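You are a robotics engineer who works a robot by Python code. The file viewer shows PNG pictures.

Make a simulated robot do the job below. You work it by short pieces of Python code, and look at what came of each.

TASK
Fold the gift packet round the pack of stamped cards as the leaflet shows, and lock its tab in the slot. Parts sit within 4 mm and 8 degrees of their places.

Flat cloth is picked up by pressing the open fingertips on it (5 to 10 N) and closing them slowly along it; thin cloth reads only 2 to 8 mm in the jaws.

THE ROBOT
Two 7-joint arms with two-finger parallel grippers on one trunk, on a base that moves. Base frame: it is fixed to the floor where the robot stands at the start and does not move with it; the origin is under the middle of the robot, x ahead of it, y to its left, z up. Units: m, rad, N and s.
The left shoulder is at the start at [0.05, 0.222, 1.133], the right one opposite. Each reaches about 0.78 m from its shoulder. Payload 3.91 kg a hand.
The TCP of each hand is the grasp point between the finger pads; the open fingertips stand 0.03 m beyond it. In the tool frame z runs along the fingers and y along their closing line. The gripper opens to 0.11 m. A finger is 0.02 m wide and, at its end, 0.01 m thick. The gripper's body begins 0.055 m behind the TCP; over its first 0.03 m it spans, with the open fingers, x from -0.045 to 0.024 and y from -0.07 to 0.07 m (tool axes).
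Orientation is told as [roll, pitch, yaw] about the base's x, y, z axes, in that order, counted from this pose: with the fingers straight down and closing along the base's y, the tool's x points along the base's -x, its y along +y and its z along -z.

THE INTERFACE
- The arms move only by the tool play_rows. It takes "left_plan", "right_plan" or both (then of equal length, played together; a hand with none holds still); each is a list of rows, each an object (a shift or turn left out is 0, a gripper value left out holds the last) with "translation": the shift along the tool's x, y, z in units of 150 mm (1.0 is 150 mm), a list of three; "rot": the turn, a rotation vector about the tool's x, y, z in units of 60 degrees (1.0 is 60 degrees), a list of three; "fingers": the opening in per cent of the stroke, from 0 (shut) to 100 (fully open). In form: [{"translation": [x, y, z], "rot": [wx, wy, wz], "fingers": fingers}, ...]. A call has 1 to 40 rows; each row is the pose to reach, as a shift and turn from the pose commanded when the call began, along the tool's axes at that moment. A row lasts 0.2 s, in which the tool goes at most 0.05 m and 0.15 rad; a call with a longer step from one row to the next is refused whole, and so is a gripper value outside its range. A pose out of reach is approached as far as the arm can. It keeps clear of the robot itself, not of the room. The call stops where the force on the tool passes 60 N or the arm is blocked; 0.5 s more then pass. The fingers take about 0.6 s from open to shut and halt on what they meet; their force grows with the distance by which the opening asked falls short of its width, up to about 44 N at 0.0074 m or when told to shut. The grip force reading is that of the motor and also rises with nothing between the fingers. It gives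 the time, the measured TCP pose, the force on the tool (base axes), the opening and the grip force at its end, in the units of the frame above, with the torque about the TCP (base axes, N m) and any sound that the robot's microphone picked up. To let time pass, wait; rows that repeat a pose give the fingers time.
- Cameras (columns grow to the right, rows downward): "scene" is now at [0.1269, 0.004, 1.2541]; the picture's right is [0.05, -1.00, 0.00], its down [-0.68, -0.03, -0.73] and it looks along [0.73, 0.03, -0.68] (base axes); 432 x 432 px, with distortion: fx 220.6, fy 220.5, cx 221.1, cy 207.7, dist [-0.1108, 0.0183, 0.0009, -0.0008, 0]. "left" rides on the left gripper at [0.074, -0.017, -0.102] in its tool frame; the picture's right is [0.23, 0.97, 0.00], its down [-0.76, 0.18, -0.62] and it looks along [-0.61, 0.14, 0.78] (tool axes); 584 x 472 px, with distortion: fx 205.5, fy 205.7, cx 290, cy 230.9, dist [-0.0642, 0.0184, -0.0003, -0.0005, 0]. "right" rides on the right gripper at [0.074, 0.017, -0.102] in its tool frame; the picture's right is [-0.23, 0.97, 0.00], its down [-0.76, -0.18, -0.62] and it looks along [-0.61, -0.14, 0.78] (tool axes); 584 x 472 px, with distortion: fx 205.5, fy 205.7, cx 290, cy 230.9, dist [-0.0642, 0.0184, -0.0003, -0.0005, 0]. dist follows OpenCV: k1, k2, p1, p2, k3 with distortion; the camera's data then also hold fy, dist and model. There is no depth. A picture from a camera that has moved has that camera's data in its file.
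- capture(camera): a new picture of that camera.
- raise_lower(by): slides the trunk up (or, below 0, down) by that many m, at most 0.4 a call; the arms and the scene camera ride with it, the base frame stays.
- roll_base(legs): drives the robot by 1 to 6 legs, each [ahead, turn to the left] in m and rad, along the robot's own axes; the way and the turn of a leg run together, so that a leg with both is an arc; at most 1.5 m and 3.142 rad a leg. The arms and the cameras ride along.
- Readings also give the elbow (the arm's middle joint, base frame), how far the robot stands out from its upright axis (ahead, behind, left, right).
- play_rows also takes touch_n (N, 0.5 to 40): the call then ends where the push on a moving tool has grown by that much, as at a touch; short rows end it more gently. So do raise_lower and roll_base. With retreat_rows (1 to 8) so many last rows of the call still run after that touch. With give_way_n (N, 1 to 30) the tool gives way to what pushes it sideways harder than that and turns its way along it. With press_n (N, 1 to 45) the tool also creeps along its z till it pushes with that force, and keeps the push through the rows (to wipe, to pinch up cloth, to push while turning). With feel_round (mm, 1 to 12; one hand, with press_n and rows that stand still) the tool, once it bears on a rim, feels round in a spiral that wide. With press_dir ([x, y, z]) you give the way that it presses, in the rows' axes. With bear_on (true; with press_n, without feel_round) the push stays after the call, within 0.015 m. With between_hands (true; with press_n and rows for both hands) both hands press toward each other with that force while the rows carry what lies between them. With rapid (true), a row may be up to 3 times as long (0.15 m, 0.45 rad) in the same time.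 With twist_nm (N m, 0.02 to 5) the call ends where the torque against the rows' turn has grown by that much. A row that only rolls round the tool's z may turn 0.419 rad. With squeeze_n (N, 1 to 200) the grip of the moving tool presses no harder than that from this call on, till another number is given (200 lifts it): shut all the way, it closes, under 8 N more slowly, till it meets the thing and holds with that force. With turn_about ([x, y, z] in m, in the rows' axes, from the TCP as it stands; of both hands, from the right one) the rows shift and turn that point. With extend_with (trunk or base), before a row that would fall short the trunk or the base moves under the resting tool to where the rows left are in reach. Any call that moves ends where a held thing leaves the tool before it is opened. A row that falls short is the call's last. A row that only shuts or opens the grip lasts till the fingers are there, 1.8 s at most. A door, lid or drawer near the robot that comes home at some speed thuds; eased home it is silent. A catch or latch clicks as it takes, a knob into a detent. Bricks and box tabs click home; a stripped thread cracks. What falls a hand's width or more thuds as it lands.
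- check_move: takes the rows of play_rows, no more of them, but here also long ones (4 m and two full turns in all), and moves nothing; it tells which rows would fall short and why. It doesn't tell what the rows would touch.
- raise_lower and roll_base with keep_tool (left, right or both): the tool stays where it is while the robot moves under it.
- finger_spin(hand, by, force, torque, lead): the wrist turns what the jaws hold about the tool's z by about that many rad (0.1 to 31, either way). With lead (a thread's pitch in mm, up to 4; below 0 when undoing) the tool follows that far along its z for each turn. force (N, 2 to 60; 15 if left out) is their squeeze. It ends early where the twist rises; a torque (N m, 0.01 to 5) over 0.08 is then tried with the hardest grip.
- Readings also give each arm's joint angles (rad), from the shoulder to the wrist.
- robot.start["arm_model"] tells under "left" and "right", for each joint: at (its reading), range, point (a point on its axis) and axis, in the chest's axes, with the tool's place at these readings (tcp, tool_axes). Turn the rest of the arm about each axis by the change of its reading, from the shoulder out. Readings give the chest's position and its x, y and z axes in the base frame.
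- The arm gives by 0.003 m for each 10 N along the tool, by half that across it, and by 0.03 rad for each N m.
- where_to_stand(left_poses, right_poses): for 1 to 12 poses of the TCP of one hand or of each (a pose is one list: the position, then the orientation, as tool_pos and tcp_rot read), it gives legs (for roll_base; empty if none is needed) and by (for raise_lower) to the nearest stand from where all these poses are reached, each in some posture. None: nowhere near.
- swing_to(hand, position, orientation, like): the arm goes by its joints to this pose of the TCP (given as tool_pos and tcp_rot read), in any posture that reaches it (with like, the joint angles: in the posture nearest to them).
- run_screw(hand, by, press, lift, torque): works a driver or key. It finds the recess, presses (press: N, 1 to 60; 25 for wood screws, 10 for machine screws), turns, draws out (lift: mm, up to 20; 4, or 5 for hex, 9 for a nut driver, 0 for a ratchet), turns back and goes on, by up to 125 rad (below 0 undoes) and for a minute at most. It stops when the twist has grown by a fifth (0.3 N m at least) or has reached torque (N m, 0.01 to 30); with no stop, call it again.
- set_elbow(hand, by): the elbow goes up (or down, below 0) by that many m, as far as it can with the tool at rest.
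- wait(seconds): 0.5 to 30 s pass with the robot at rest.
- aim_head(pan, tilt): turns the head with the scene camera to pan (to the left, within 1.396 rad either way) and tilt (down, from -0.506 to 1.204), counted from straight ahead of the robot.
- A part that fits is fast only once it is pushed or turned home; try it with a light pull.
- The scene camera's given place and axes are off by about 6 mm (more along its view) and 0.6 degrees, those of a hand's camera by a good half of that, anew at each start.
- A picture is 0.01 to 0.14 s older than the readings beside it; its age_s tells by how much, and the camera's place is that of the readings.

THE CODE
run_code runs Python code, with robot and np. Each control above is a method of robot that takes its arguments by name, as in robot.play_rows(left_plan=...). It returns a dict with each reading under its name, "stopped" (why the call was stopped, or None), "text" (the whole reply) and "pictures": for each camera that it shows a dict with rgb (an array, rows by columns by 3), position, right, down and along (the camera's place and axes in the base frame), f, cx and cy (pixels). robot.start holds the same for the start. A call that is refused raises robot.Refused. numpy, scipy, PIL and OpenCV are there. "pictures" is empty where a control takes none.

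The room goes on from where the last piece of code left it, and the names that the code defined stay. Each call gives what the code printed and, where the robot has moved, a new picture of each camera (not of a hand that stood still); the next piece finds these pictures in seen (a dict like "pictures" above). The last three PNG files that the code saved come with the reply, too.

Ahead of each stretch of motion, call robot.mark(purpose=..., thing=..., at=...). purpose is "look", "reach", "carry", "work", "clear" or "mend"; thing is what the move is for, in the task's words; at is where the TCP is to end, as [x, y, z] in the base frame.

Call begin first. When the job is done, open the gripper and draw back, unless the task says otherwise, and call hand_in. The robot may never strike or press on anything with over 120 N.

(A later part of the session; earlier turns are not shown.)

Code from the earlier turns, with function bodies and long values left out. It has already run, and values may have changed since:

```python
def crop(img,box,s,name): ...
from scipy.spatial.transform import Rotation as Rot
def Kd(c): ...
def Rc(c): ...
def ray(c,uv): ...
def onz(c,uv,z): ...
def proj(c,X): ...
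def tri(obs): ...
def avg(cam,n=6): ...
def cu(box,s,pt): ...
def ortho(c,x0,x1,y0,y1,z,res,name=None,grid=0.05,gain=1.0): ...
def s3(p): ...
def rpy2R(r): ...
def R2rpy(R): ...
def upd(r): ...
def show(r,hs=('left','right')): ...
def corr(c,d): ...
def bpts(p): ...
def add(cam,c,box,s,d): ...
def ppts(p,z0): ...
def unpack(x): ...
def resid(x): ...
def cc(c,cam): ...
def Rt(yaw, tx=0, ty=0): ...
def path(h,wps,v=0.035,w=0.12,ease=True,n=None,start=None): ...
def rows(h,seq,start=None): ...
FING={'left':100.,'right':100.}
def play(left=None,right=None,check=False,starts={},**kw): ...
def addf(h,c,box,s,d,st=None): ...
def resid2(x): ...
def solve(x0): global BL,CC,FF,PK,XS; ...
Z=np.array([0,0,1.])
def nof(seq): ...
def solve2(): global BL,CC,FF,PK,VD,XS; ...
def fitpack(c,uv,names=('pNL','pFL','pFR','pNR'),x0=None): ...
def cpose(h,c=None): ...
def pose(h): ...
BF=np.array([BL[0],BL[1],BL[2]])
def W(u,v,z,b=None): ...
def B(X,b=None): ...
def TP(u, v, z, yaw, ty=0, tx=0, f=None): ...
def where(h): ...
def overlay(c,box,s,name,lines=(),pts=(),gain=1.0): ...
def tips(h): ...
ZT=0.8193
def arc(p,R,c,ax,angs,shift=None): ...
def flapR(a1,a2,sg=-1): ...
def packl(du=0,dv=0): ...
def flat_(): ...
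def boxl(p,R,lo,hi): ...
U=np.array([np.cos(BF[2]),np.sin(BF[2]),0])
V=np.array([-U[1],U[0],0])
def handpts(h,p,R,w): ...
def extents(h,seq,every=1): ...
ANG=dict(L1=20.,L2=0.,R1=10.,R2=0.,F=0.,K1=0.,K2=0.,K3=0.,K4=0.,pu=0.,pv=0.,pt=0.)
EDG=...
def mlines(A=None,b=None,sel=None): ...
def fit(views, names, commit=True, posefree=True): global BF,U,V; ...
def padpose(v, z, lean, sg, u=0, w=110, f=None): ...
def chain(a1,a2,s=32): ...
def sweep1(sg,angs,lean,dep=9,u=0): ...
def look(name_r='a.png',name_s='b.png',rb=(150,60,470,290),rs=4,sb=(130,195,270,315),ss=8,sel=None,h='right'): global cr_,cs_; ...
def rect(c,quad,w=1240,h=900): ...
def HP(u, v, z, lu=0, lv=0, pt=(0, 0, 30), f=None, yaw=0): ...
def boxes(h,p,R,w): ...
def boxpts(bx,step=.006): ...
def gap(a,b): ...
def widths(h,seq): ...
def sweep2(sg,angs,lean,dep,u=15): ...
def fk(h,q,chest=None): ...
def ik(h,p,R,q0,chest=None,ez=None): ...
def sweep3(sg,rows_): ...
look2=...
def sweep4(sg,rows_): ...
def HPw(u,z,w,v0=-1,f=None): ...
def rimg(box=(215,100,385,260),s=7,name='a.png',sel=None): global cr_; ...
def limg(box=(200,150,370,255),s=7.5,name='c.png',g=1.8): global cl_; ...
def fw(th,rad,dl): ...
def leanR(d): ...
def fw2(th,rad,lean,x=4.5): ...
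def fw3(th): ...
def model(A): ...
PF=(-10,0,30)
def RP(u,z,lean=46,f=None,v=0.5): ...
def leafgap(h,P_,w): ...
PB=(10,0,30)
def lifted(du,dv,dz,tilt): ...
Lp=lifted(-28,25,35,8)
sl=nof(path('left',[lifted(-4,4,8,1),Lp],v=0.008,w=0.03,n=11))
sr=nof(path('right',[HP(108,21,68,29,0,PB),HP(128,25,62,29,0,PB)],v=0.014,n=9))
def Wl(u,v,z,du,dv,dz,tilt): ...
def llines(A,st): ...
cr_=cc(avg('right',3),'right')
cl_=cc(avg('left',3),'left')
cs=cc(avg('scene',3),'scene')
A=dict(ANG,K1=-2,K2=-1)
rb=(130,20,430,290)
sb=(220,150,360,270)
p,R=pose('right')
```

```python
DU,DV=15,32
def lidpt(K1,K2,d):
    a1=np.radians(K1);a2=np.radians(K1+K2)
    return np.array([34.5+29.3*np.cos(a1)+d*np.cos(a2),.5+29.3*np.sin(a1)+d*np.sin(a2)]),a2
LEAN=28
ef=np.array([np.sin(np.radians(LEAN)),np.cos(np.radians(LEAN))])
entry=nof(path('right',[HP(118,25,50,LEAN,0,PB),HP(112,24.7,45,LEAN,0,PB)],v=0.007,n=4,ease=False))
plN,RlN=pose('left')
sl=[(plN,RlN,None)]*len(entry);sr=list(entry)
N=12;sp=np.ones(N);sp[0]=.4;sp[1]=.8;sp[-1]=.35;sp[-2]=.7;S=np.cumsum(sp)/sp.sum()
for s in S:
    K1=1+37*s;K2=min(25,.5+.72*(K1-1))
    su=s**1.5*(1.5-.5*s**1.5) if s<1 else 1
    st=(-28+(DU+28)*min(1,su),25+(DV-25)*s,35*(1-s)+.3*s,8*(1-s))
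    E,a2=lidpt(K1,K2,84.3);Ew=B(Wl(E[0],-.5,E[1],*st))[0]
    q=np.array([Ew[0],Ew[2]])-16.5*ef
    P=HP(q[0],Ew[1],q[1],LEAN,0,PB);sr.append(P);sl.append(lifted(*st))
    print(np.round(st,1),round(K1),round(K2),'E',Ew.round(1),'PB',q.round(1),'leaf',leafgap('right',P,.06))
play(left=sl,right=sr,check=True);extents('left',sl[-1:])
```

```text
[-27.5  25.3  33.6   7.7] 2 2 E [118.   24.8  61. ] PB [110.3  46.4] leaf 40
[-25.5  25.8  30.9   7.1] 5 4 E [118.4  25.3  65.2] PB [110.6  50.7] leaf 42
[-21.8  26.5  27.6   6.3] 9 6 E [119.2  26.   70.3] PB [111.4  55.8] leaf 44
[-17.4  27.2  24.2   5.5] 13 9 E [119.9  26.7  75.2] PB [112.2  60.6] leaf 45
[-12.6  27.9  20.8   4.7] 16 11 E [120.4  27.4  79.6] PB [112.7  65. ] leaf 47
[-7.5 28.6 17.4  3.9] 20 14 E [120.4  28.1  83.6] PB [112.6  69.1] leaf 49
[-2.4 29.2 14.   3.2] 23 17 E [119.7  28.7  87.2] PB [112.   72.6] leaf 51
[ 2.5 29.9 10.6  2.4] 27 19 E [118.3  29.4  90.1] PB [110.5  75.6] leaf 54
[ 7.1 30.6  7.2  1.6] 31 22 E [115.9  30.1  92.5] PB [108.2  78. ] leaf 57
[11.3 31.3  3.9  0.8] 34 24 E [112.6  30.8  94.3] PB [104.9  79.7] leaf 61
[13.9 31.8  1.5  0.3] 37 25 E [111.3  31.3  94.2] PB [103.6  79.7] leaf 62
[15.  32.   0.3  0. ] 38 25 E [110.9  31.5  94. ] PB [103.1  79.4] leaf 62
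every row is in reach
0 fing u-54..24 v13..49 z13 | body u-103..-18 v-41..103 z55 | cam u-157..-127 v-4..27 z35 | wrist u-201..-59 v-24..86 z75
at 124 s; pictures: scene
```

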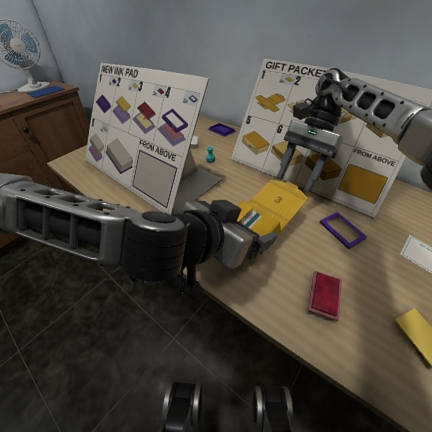

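```python
LEAN=31
ef=np.array([np.sin(np.radians(LEAN)),np.cos(np.radians(LEAN))])
entry=nof(path('right',[HP(118,25,50,30,0,PB),HP(111.5,24.7,45,LEAN,0,PB)],v=0.007,n=4,ease=False))
sl=[(plN,RlN,None)]*len(entry);sr=list(entry)
for s in S:
    K1=1+37*s;K2=min(25,.5+.72*(K1-1))
    su=s**1.5*(1.5-.5*s**1.5) if s<1 else 1
    st=(-28+(DU+28)*min(1,su),25+(DV-25)*s,35*(1-s)+.3*s,8*(1-s))
    E,a2=lidpt(K1,K2,84.3);Ew=B(Wl(E[0],-.5,E[1],*st))[0]
    q=np.array([Ew[0],Ew[2]])-16.5*ef
    P=HP(q[0],Ew[1],q[1],LEAN,0,PB);sr.append(P);sl.append(lifted(*st))
print([leafgap('right',P,.06) for P in sr])
robot.mark(purpose='work',thing='gift packet lid and back wall',at=[float(x) for x in sr[-1][0]])
r=play(left=sl,right=sr)
BF_old=BF.copy();c=W(DU,DV,0);BF=np.array([c[0],c[1],BF[2]])
ANG.update(K1=38,K2=25)
where('left');where('right')
look2(lb=(150,110,450,330),ls=3.3,rb=(130,20,430,290),rs=3.3)
cs=cc(avg('scene',3),'scene');overlay(cs,(210,130,350,260),7,'b.png',mlines(),tips('right'),1.3)
```

```text
[31, 30, 30, 29, 32, 33, 35, 37, 39, 41, 43, 46, 49, 53, 54, 54]
t 127.9 stopped: None
left [0.6171, 0.1398, 0.8622] [0.0, -0.876, -0.263] F [-0.3, -0.6, 3.3] M [0.0, 0.04, 0.03] w 0.0922 g 9.4 el [0.362, 0.4397, 1.026] q [1.464, 0.475, -1.738, 2.107, -2.597, 1.031, -1.869]
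right [0.7462, 0.1019, 0.9202] [-0.001, 0.54, -0.265] F [0.8, -0.6, -1.1] M [-0.02, 0.01, 0.01] w 0.0602 g 0.2 el [0.6329, -0.127, 1.0689] q [1.599, 0.288, -1.524, 0.723, -1.094, 1.847, -1.939]
  > left joints allow a turn about the tool's z of: [2.094, -5.76]
  > right joints allow a turn about the tool's z of: [5.061, -1.047]
left tip [ 2.8 -1.1 22.8] x [-0.64  -0.002 -0.769] y [-0.003  1.     0.   ] z [ 0.769  0.003 -0.64 ]
right tip [95.8 -2.6 75. ] x [-0.857 -0.001  0.515] y [-0.001  1.    -0.001] z [-0.515 -0.001 -0.857]
at 128 s; pictures: scene, right, left, a.png, c.png, b.png
```

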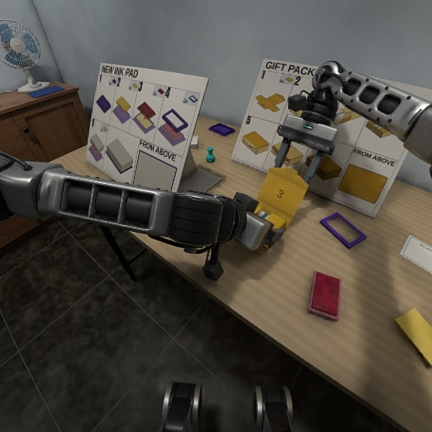

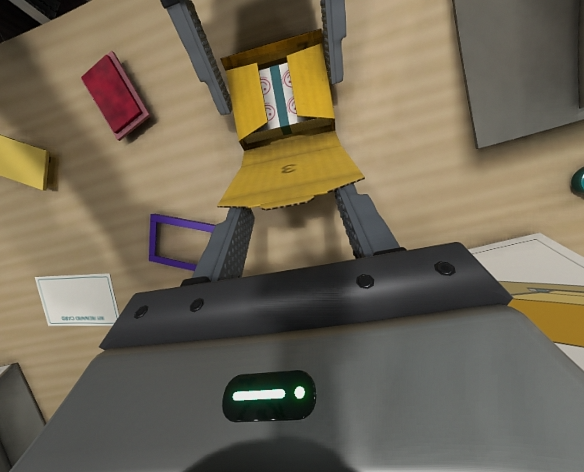

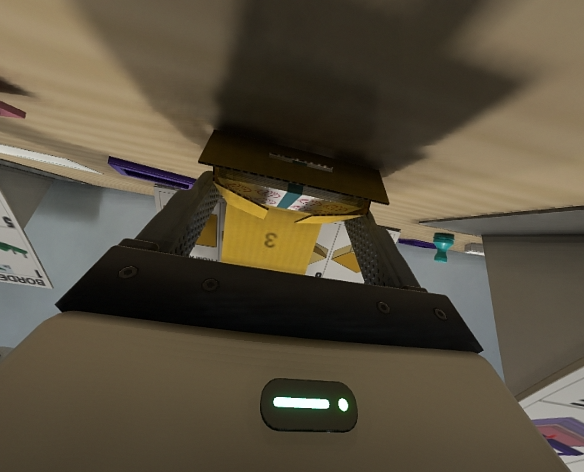

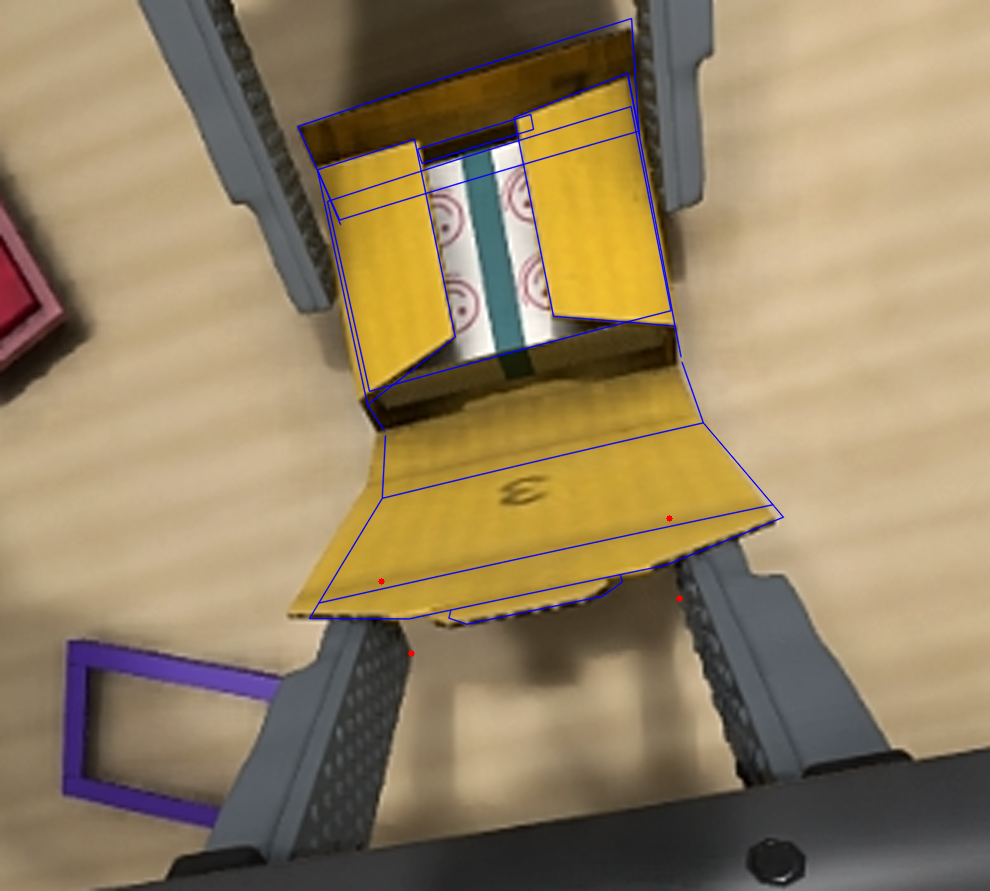

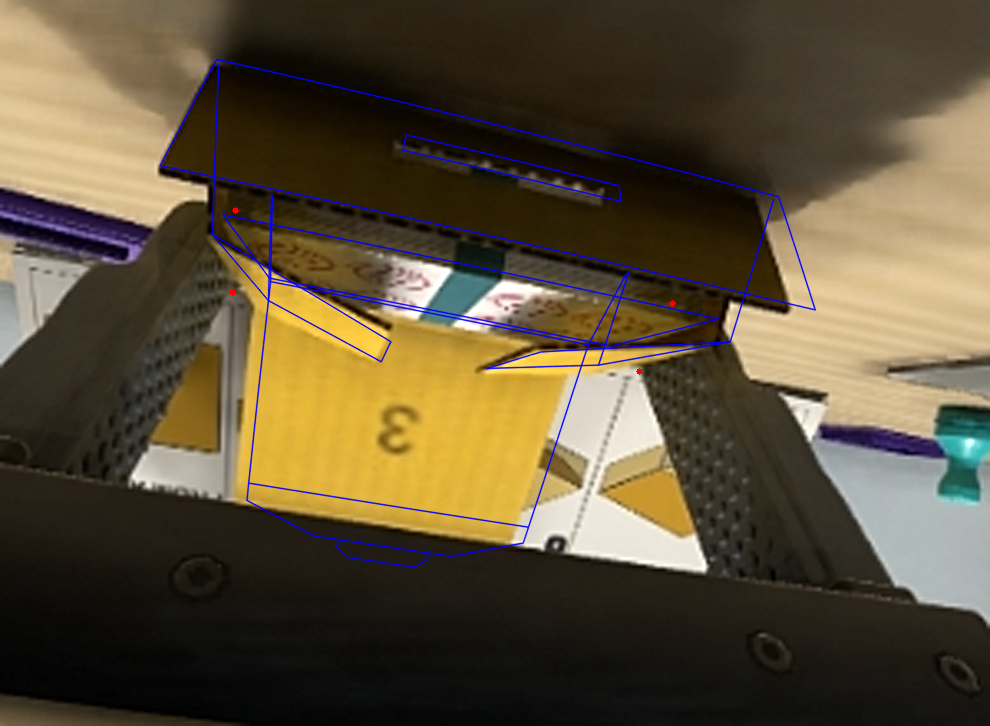

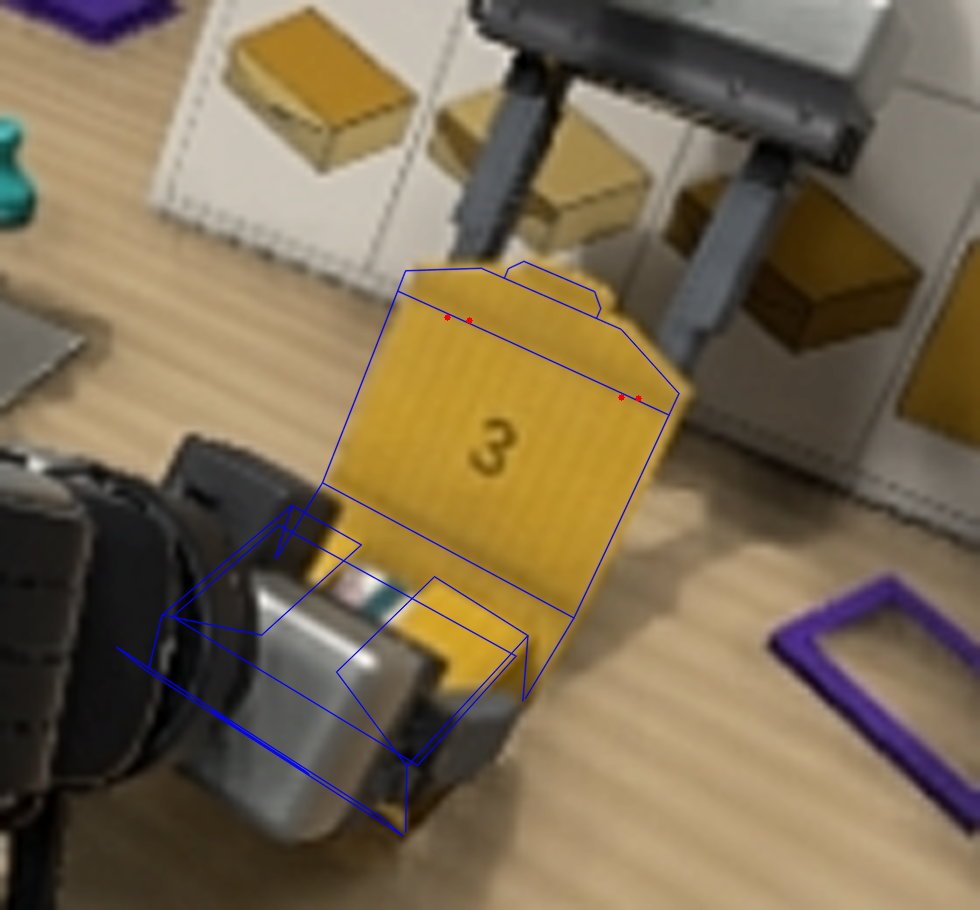

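```python
lb=(150,110,450,330);rb=(130,20,430,290)
fit([(cr_,rb,3.3,{'fR':(303,133),'fL':(634,30),'hR':(377,433),'hL':(677,364),'mR':(289,615),'mL':(776,521),'yR':(449,626),'yL':(595,599),'tFR':(455,338),'tFL':(553,316),'tNR':(415,141),'tNL':(516,118)}),
     (cl_,lb,3.3,{'fR':(159,171),'fL':(789,313),'eR':(215,62),'eL':(757,200),'s0R':(393,142),'s1L':(603,205)})],['F','K1','K2','L2','R2'])
p,R=pose('right');print(B(p+R@np.array(PB)/1e3));where('left')
plq,Rlq=pose('left')
KS=[(50,25,68),(65,25,67),(80,26,66),(91,30,64),(92,42,61),(92,54,59),(92,66,58),(92,78,57),(91,89,57)]
for K1,K2,d in KS:
    P,a2=lidpt(K1,K2,d);n=np.array([np.sin(a2),-np.cos(a2)]);q=P+.5*n
    Pp=HP(q[0],0,q[1],26,0,PB);print(K1,K2,q.round(1),'gap',gap((plq,Rlq,.093),(Pp[0],Pp[1],.06)))
```

```text
shift [ 1.  -0.4  0. ] turn -1.1 {'F': '58.8+-0.7', 'K1': '49.1+-4.0', 'K2': '11.9+-5.2', 'L2': '64.6+-1.7', 'R2': '62.0+-1.3'} off [[2.0, -2.2, -0.4]] rms 1.39
[[86.276  -0.5846 80.1918]]
left tip [ 1.8 -0.7 22.8] x [-0.639 -0.014 -0.769] y [-0.022  1.     0.   ] z [ 0.768  0.017 -0.64 ]
50 25 [71.4 88.5] gap (85, 2)
65 25 [47.4 94.1] gap (73, 2)
80 26 [21.9 92.9] gap (56, 2)
91 30 [ 1.5 84.9] gap (37, 2)
92 42 [-8.5 74. ] gap (22, 2)
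92 54 [-15.2  63.2] gap (11, 2)
92 66 [-20.1  52. ] gap (4, 0)
92 78 [-22.6  40.2] gap (4, 0)
91 89 [-23.   30.3] gap (0, 3)
at 128 s; pictures: none, as the robot has not moved
```

```python
def lidpose(K1,K2,d,lean=26,f=None,v=0):
    a2=np.radians(K1+K2)
    if K1+K2<=180-lean:
        P,_=lidpt(K1,K2,d);pt=PB
    else:
        P,_=lidpt(K1,K2,d-20);pt=PF
    q=P+.5*np.array([np.sin(a2),-np.cos(a2)])
    return HP(q[0],v,q[1],lean,0,pt,f)
KS=[(55,18,67,30),(68,20,65,28),(82,22,61,26),(92,27,58,25),(92.5,38,56,24),(92.5,50,55.5,24)]
wps=[lidpose(*k) for k in KS]
sr=nof(path('right',wps,v=0.012))
sr[4]=(sr[4][0],sr[4][1],36)
print(len(sr),[gap((plq,Rlq,.093),(P[0],P[1],.05))[0] for P in sr],[leafgap('right',P,.06) for P in sr[:3]])
play(right=sr,check=True)
robot.mark(purpose='work',thing='gift packet lid and back wall',at=[float(x) for x in sr[-1][0]])
r=play(right=sr);FING['right']=36
ANG.update(K1=92,K2=50)
where('right')
look2(lb=(150,110,450,330),ls=3.3,rb=(130,60,430,300),rs=3.3)
cs=cc(avg('scene',3),'scene');overlay(cs,(210,140,350,270),7,'b.png',mlines(),tips('right'),1.3)
```

```text
12 [91, 88, 83, 78, 72, 63, 55, 46, 37, 27, 20, 16] [59, 69, 81]
every row is in reach
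t 130.9 stopped: None
right [0.6522, 0.1306, 0.9083] [-0.004, 0.421, -0.291] F [1.0, 0.1, 0.0] M [0.04, 0.03, -0.01] w 0.0407 g 0.1 el [0.6404, -0.1664, 1.0705] q [1.611, 0.422, -1.557, 1.344, -1.119, 1.585, -1.504]
  > right joints allow a turn about the tool's z of: [4.887, -1.571]
right tip [-1.   1.3 60.6] x [-0.912  0.004  0.41 ] y [ 0.003  1.    -0.004] z [-0.41  -0.002 -0.912]
at 131 s; pictures: scene, right, a.png, c.png, b.png
```

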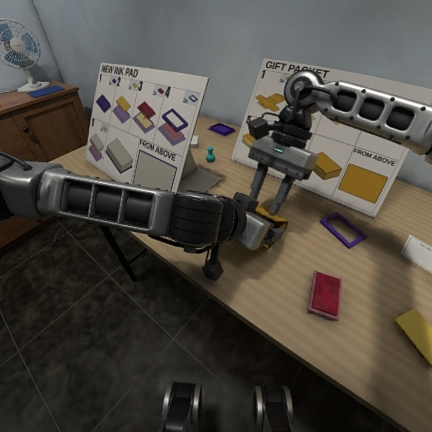

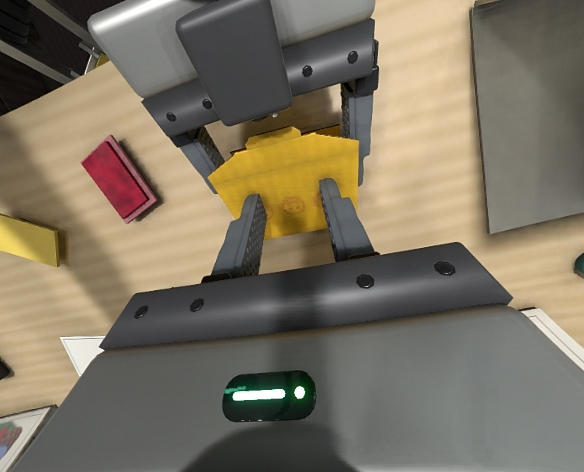

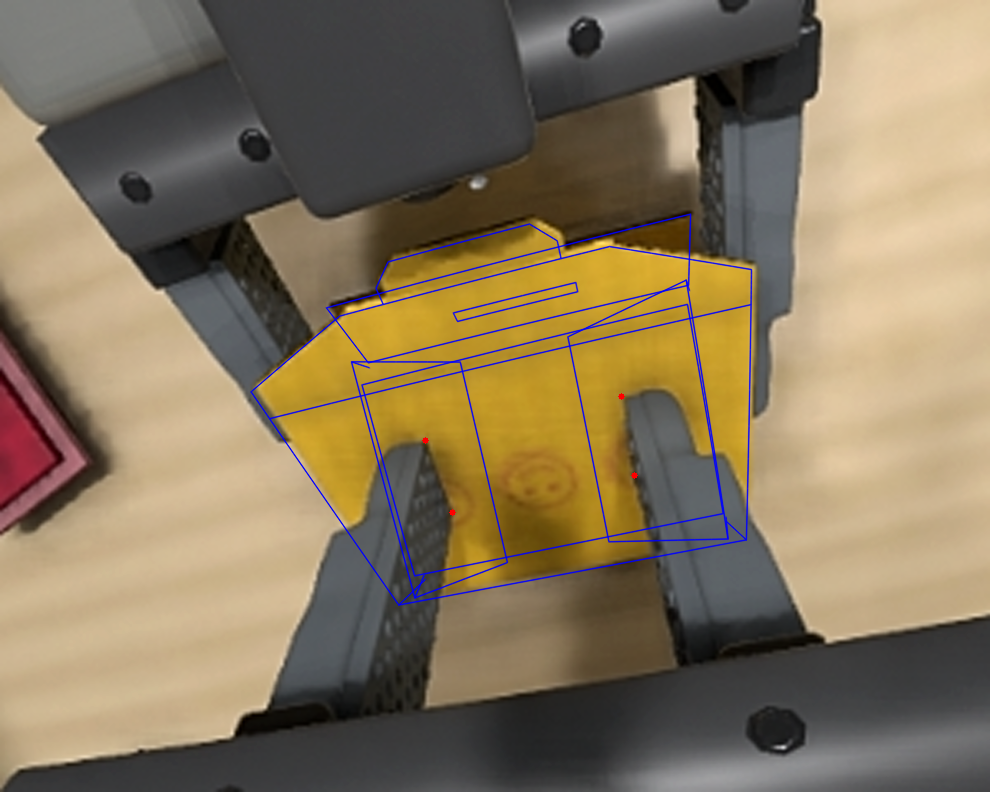

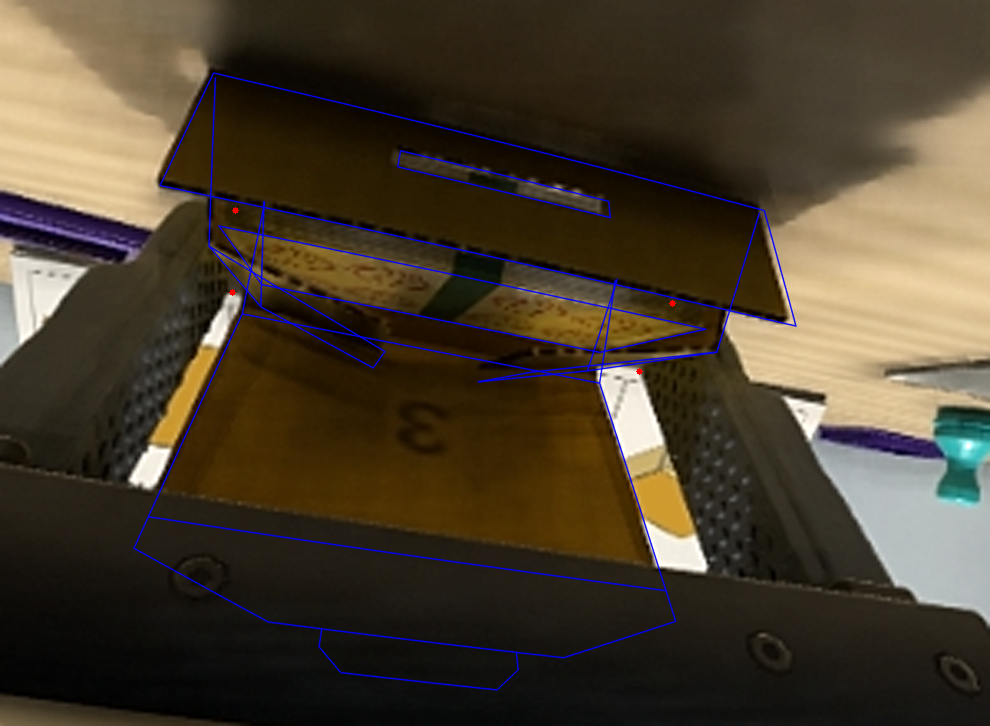

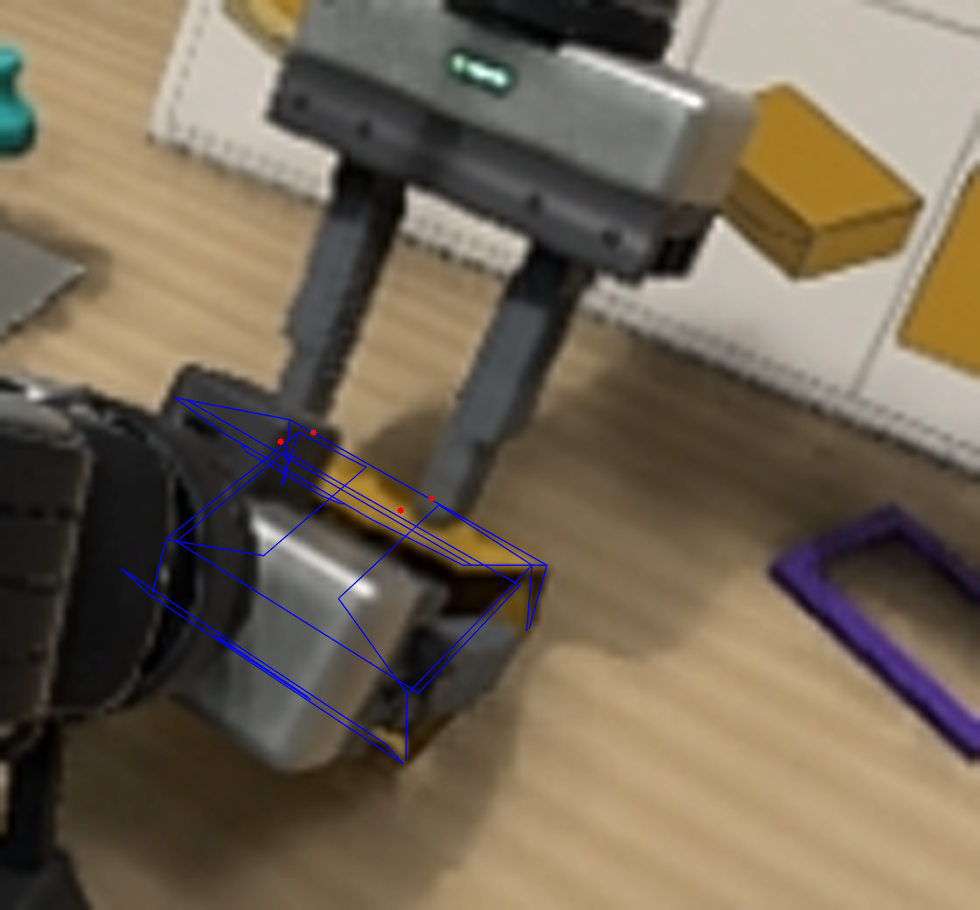

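```python
KS=[(92.5,52,55.5,24),(92.3,62,55.8,24),(92,74,56.3,24),(91.5,83,56.7,24),(91.2,87.5,57,24)]
wps=[lidpose(*k) for k in KS]
plq,Rlq=pose('left')
prq,Rrq=pose('right')
sr=[(prq,Rrq,None)]*2+nof(path('right',wps[1:],v=0.007))
sl=[(plq+V*0.0006,Rlq,93)]+[(plq+V*0.0006,Rlq,None)]*(len(sr)-1)
print(len(sr),[gap((plq,Rlq,.102),(P[0],P[1],.041))[0] for P in sr])
robot.mark(purpose='work',thing='gift packet lid',at=[float(x) for x in sr[-1][0]])
r=play(left=sl,right=sr);FING['left']=93
ANG.update(K1=91,K2=87.5,L1=86,R1=86,L2=92,R2=92)
where('right');where('left')
look2(lb=(150,110,450,330),ls=3.3,rb=(150,60,430,280),rs=3.8)
cs=cc(avg('scene',3),'scene');overlay(cs,(210,140,350,270),7,'b.png',mlines(),tips('right'),1.3)
```

```text
9 [24, 24, 23, 21, 20, 19, 19, 17, 16]
t 133.5 stopped: None
left [0.6177, 0.141, 0.8612] [0.0, -0.876, -0.263] F [-0.1, 0.2, 0.0] M [0.0, 0.0, 0.01] w 0.1024 g 0.0 el [0.3651, 0.4415, 1.0248] q [1.464, 0.476, -1.738, 2.107, -2.597, 1.03, -1.871]
right [0.6397, 0.1338, 0.8824] [0.004, 0.416, -0.286] F [-0.2, 0.3, 0.6] M [-0.03, 0.03, -0.01] w 0.0404 g 0.0 el [0.6427, -0.1687, 1.0545] q [1.569, 0.431, -1.574, 1.405, -1.159, 1.52, -1.477]
  > left joints allow a turn about the tool's z of: [2.094, -5.76]
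  > right joints allow a turn about the tool's z of: [4.887, -1.571]
right tip [-13.1  -0.1  34.2] x [-0.914  0.002  0.405] y [0.003 1.    0.002] z [-0.405  0.003 -0.914]
left tip [ 0.4  0.2 21. ] x [-0.64  -0.015 -0.768] y [-0.023  1.     0.   ] z [ 0.768  0.017 -0.641]
at 134 s; pictures: scene, right, left, a.png, c.png, b.png
```

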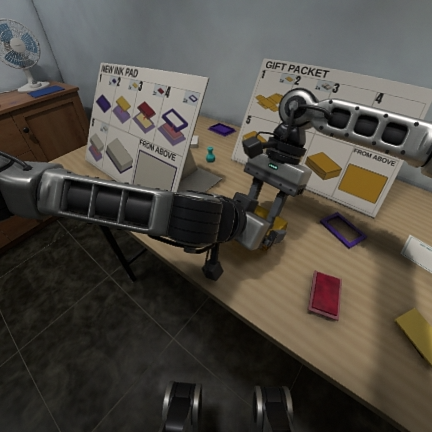

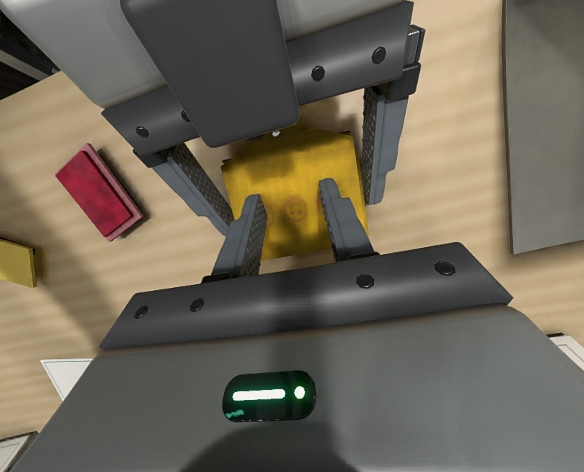

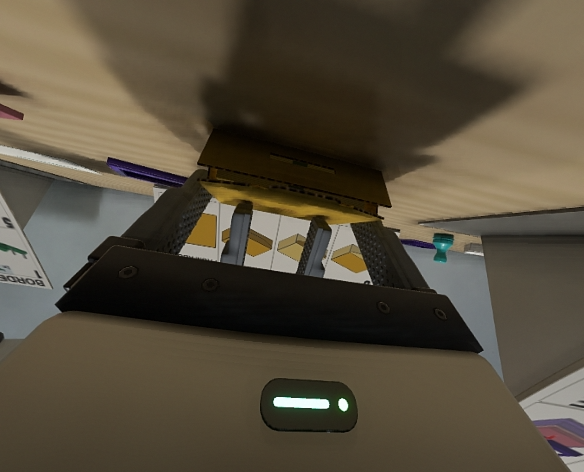

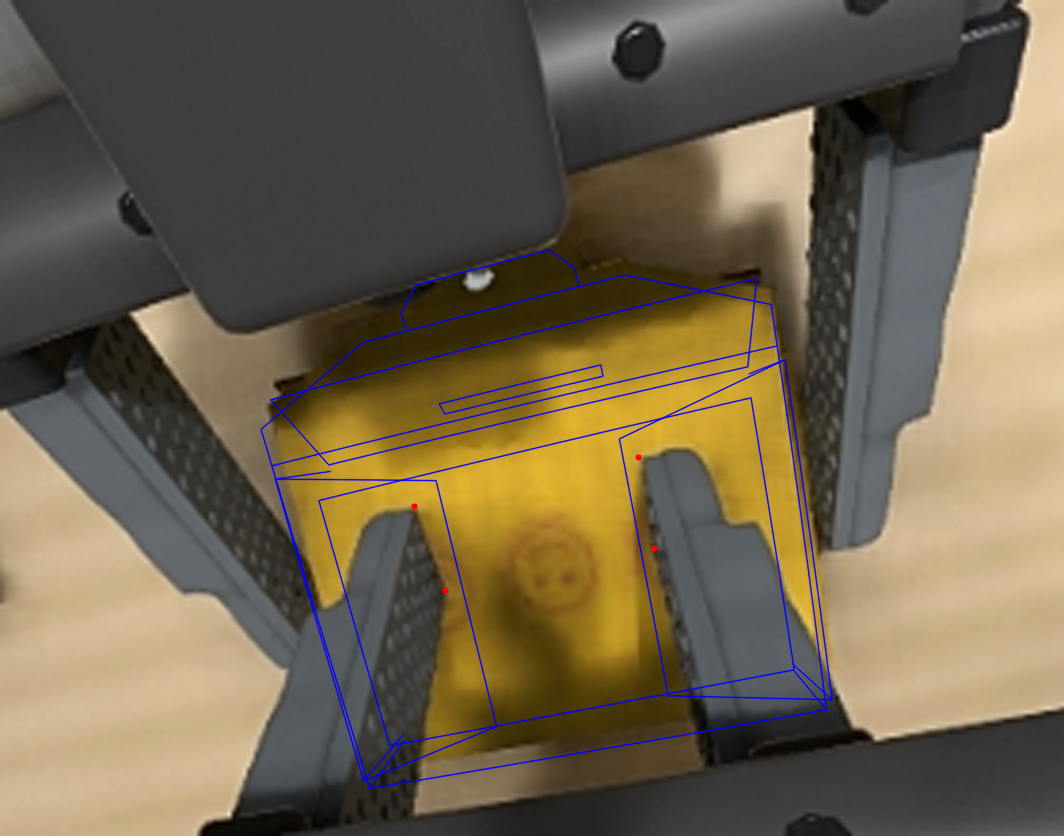

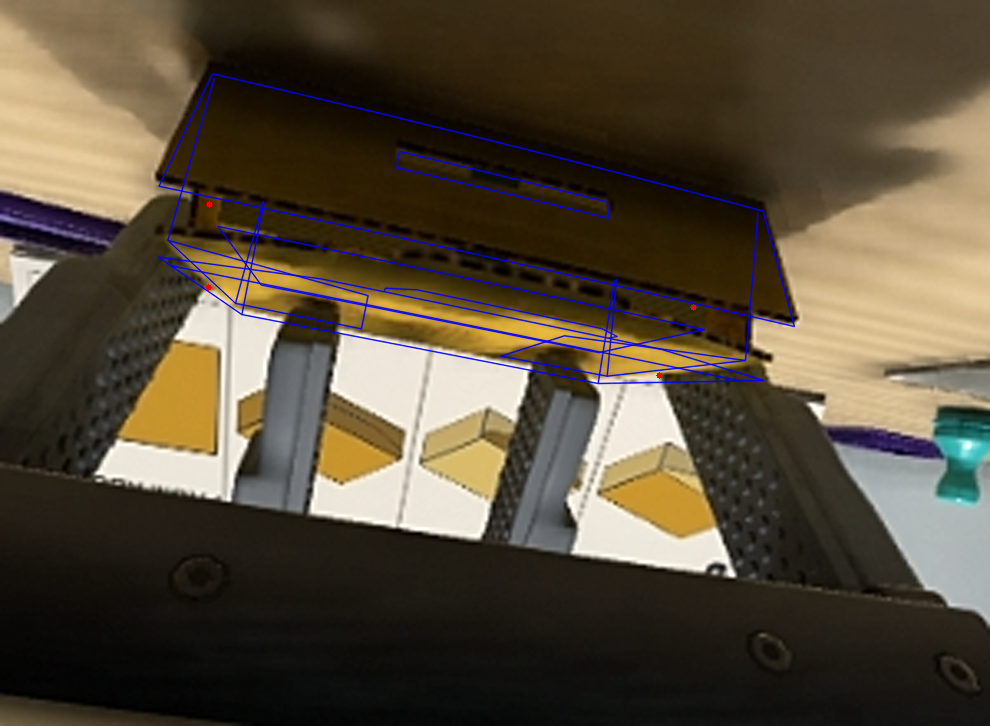

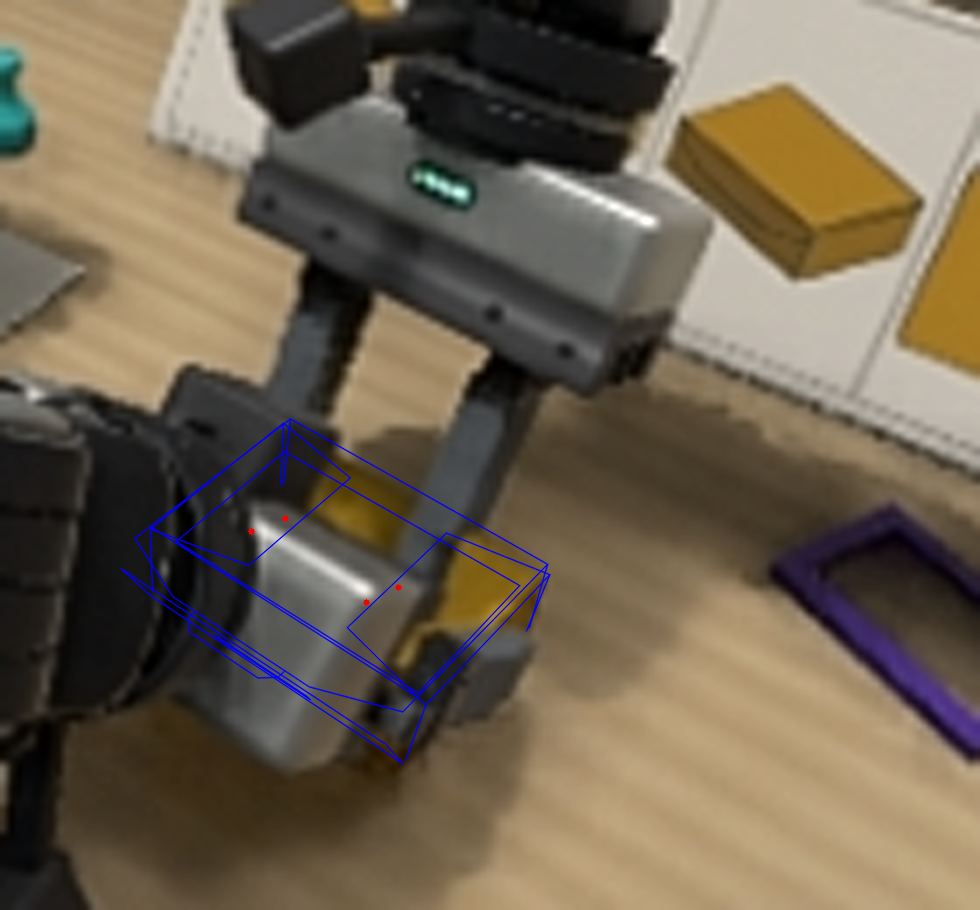

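```python
cl_=cc(avg('left',8),'left');cr_=cc(avg('right',6),'right')
lb=(185,115,400,245);rb=(205,110,385,270)
overlay(cl_,lb,6,'c.png',[],[],2.4);overlay(cr_,rb,6,'a.png',[],[],1.3)
```

```text
at 134 s; pictures: c.png, a.png
```

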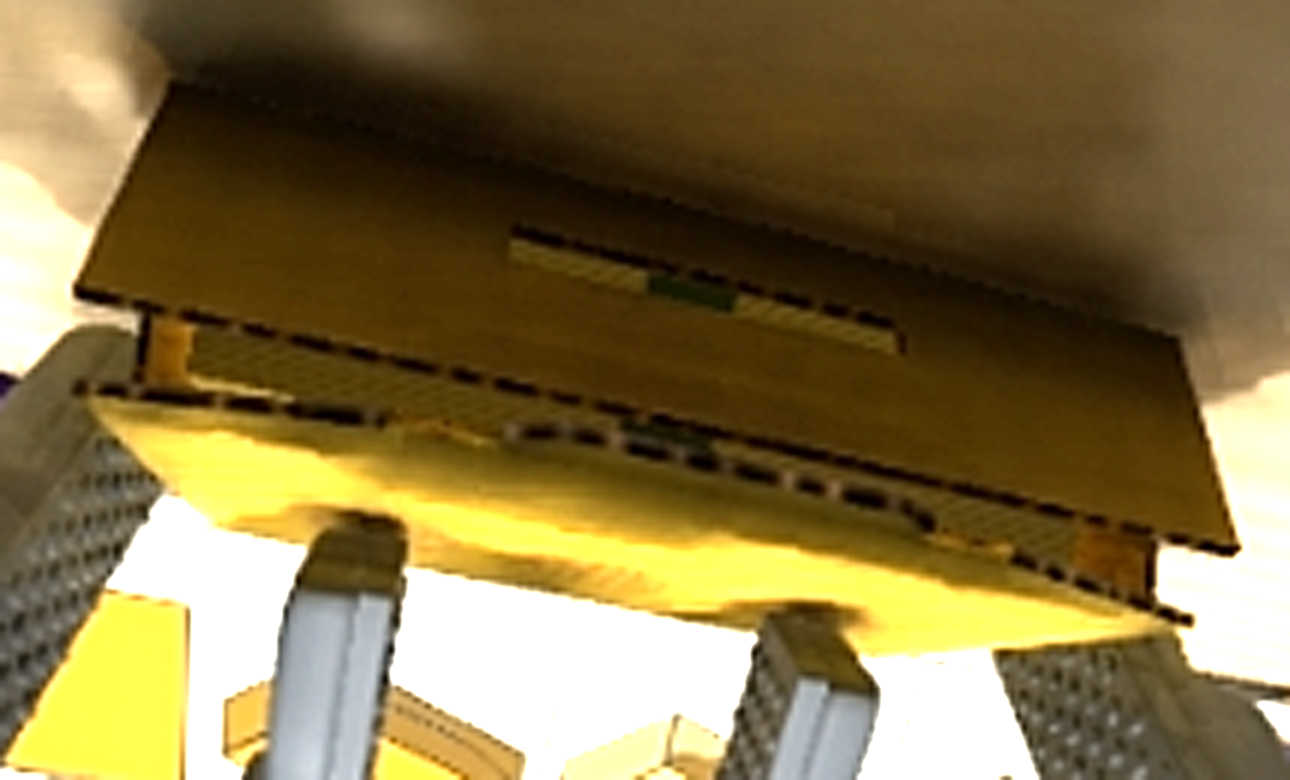

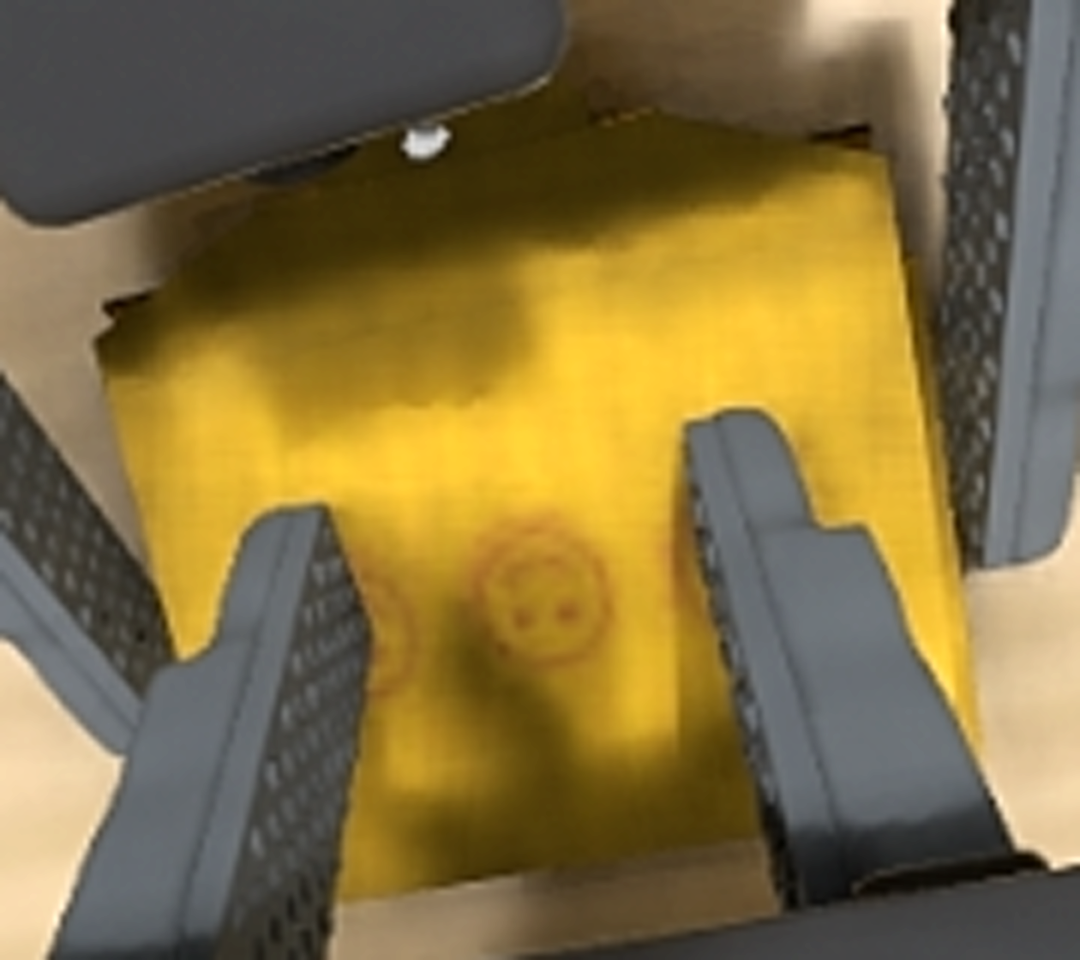

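```python
vl=(cl_,lb,6,{'eR':(172,83),'eL':(1180,338),'fR':(75,293),'fL':(1239,549),'s0R':(513,232),'s1R':(509,262),'s0L':(896,326),'s1L':(905,355),'mR':(78,388),'mL':(1192,622),'nR':(385,420),'nL':(1012,555),'xR':(510,433),'xL':(935,520)})
vr=(cr_,rb,6,{'fR':(105,305),'fL':(870,128),'mR':(95,343),'mL':(886,157),'nL':(648,112)})
fit([vl,vr],['F','K1','K2','K3'])
D=model(ANG);print({k:np.round(D[k],1).tolist() for k in['kL','lL','nL','yL','fL','s0L','s1L']})
for px in[(143,318),(140,383),(1155,535),(1152,600)]:
    d=ray(cl_,cu(lb,6,px))[0];o=np.array(cl_['position']);t=((W(-33,0,0)-o)@U)/(d@U);print(px,B(o+t*d)[0].round(1))
overlay(cl_,lb,6,'c.png',mlines(),[],2.4);overlay(cr_,rb,6,'a.png',mlines(),[],1.3)
where('left');where('right')
```

```text
shift [-1.2 -0.6  0. ] turn -0.8 {'F': '57.3+-0.8', 'K1': '93.6+-0.8', 'K2': '87.2+-0.9', 'K3': '0.8+-1.7'} off [[-0.4, 1.2, -0.9]] rms 1.41
{'kL': [32.7, 48.0, 29.7], 'lL': [-36.7, 48.0, 28.8], 'nL': [-54.0, 24.3, 28.3], 'yL': [-61.1, 12.2, 28.1], 'fL': [-48.9, 48.0, 23.0], 's0L': [-39.0, 17.3, 7.5], 's1L': [-41.1, 17.3, 10.8]}
(143, 318) [-33.  -46.8  19.5]
(140, 383) [-33.  -45.9  25.1]
(1155, 535) [-33.   49.3  18.6]
(1152, 600) [-33.   50.1  25. ]
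left tip [ 1.6  0.9 21. ] x [-0.64  -0.023 -0.768] y [-0.036  0.999  0.   ] z [ 0.767  0.028 -0.641]
right tip [-11.9   0.3  34.2] x [-0.914 -0.01   0.405] y [-0.011  1.     0.002] z [-0.405 -0.003 -0.914]
at 134 s; pictures: c.png, a.png
```

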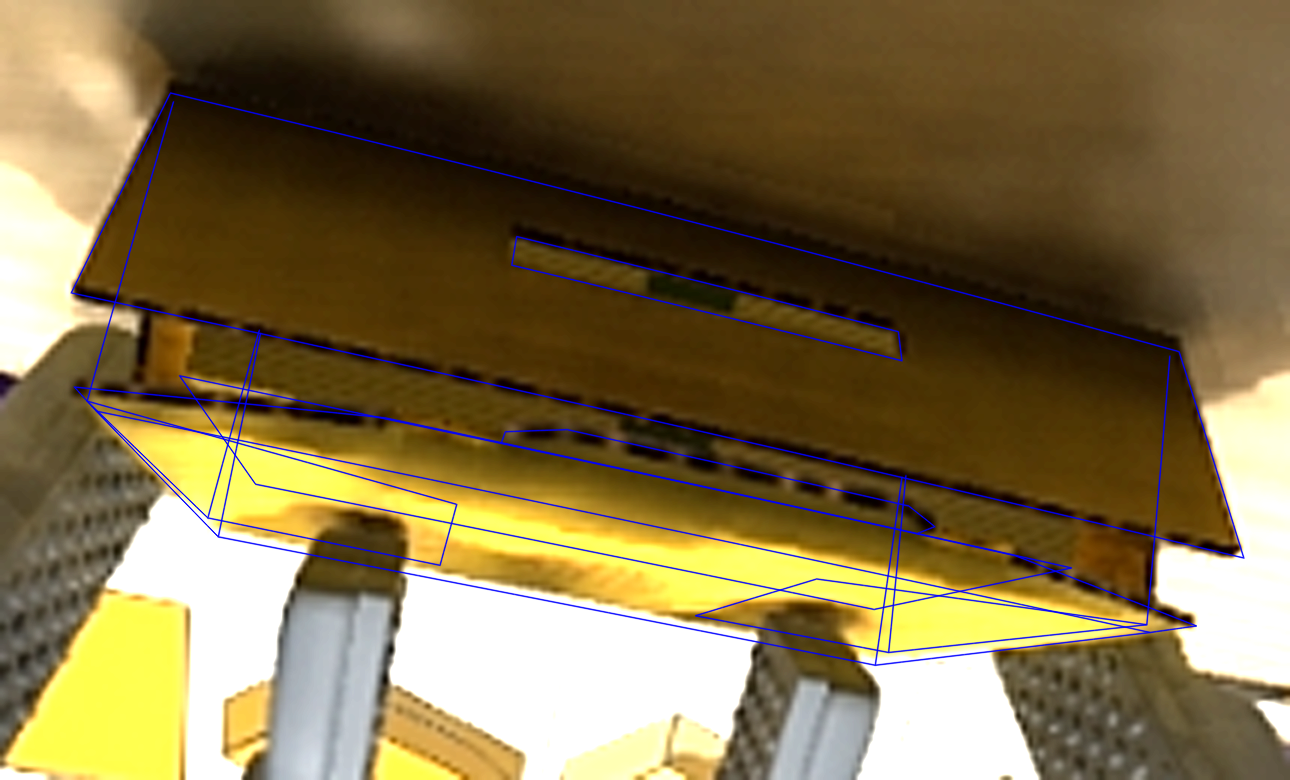

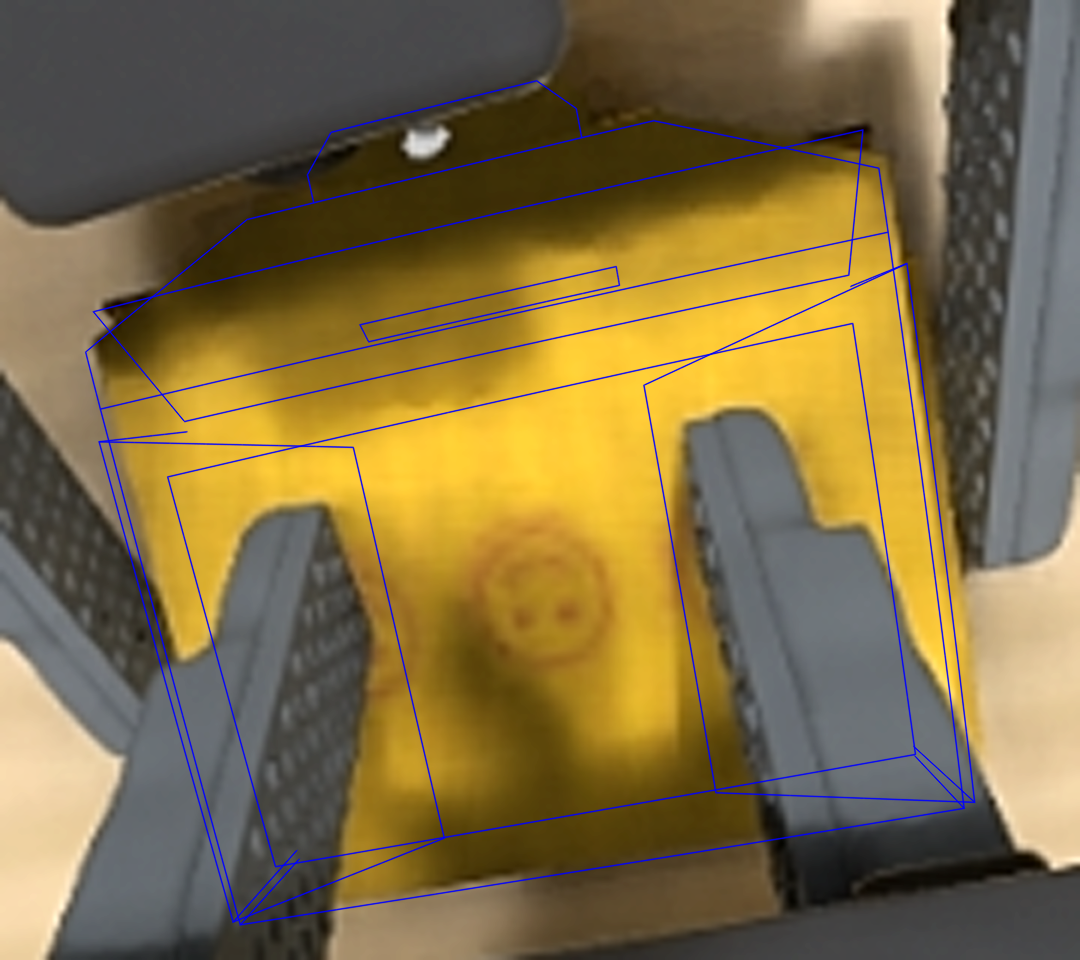

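```python
ANG.update(L1=85,R1=95,L2=94,R2=84)
Lh=HP(-17,0.2,28.6,-50,0,PF)
Rg=HP(-9.5,0,25.2,24,0,PB)
prq,Rrq=pose('right')
Rm=HP(-11,0,40.5,24,0,PB)
print('gaps',gap((Lh[0],Lh[1],.096),(Rg[0],Rg[1],.096)),gap((Lh[0],Lh[1],.096),(Rg[0],Rg[1],.108)),gap((Lh[0],Lh[1],.096),(Rm[0],Rm[1],.096)),gap((Lh[0],Lh[1],.096),(prq,Rrq,.08)))
sl=nof(path('left',[Lh],v=0.008))
sl=sl+[(Lh[0],Lh[1],0)]*4
play(left=sl,check=True)
robot.mark(purpose='reach',thing='gift packet lid (hold it shut by its edges)',at=[float(x) for x in Lh[0]])
r=play(left=sl,squeeze_n=12)
where('left');where('right')
look2(lb=(150,110,450,290),ls=3.5,rb=(150,60,430,280),rs=3.8)
```

```text
gaps (8, 2) (8, 0) (13, 0) (5, 0)
every row is in reach
t 136.6 stopped: None
left [0.5946, 0.1477, 0.8596] [0.004, -0.874, -0.301] F [0.4, 0.2, 0.0] M [0.04, -0.01, -0.01] w 0.0953 g 9.1 el [0.346, 0.4557, 1.0269] q [1.463, 0.55, -1.754, 2.194, -2.616, 1.016, -1.885]
  > left joints allow a turn about the tool's z of: [1.92, -5.934]
left tip [-22.3   2.1  20.5] x [-0.641  0.001 -0.767] y [-0.002  1.     0.004] z [ 0.767  0.004 -0.641]
right tip [-11.8   0.3  34.5] x [-0.914 -0.011  0.405] y [-0.01   1.     0.002] z [-0.405 -0.002 -0.914]
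at 137 s; pictures: scene, left, a.png, c.png
```

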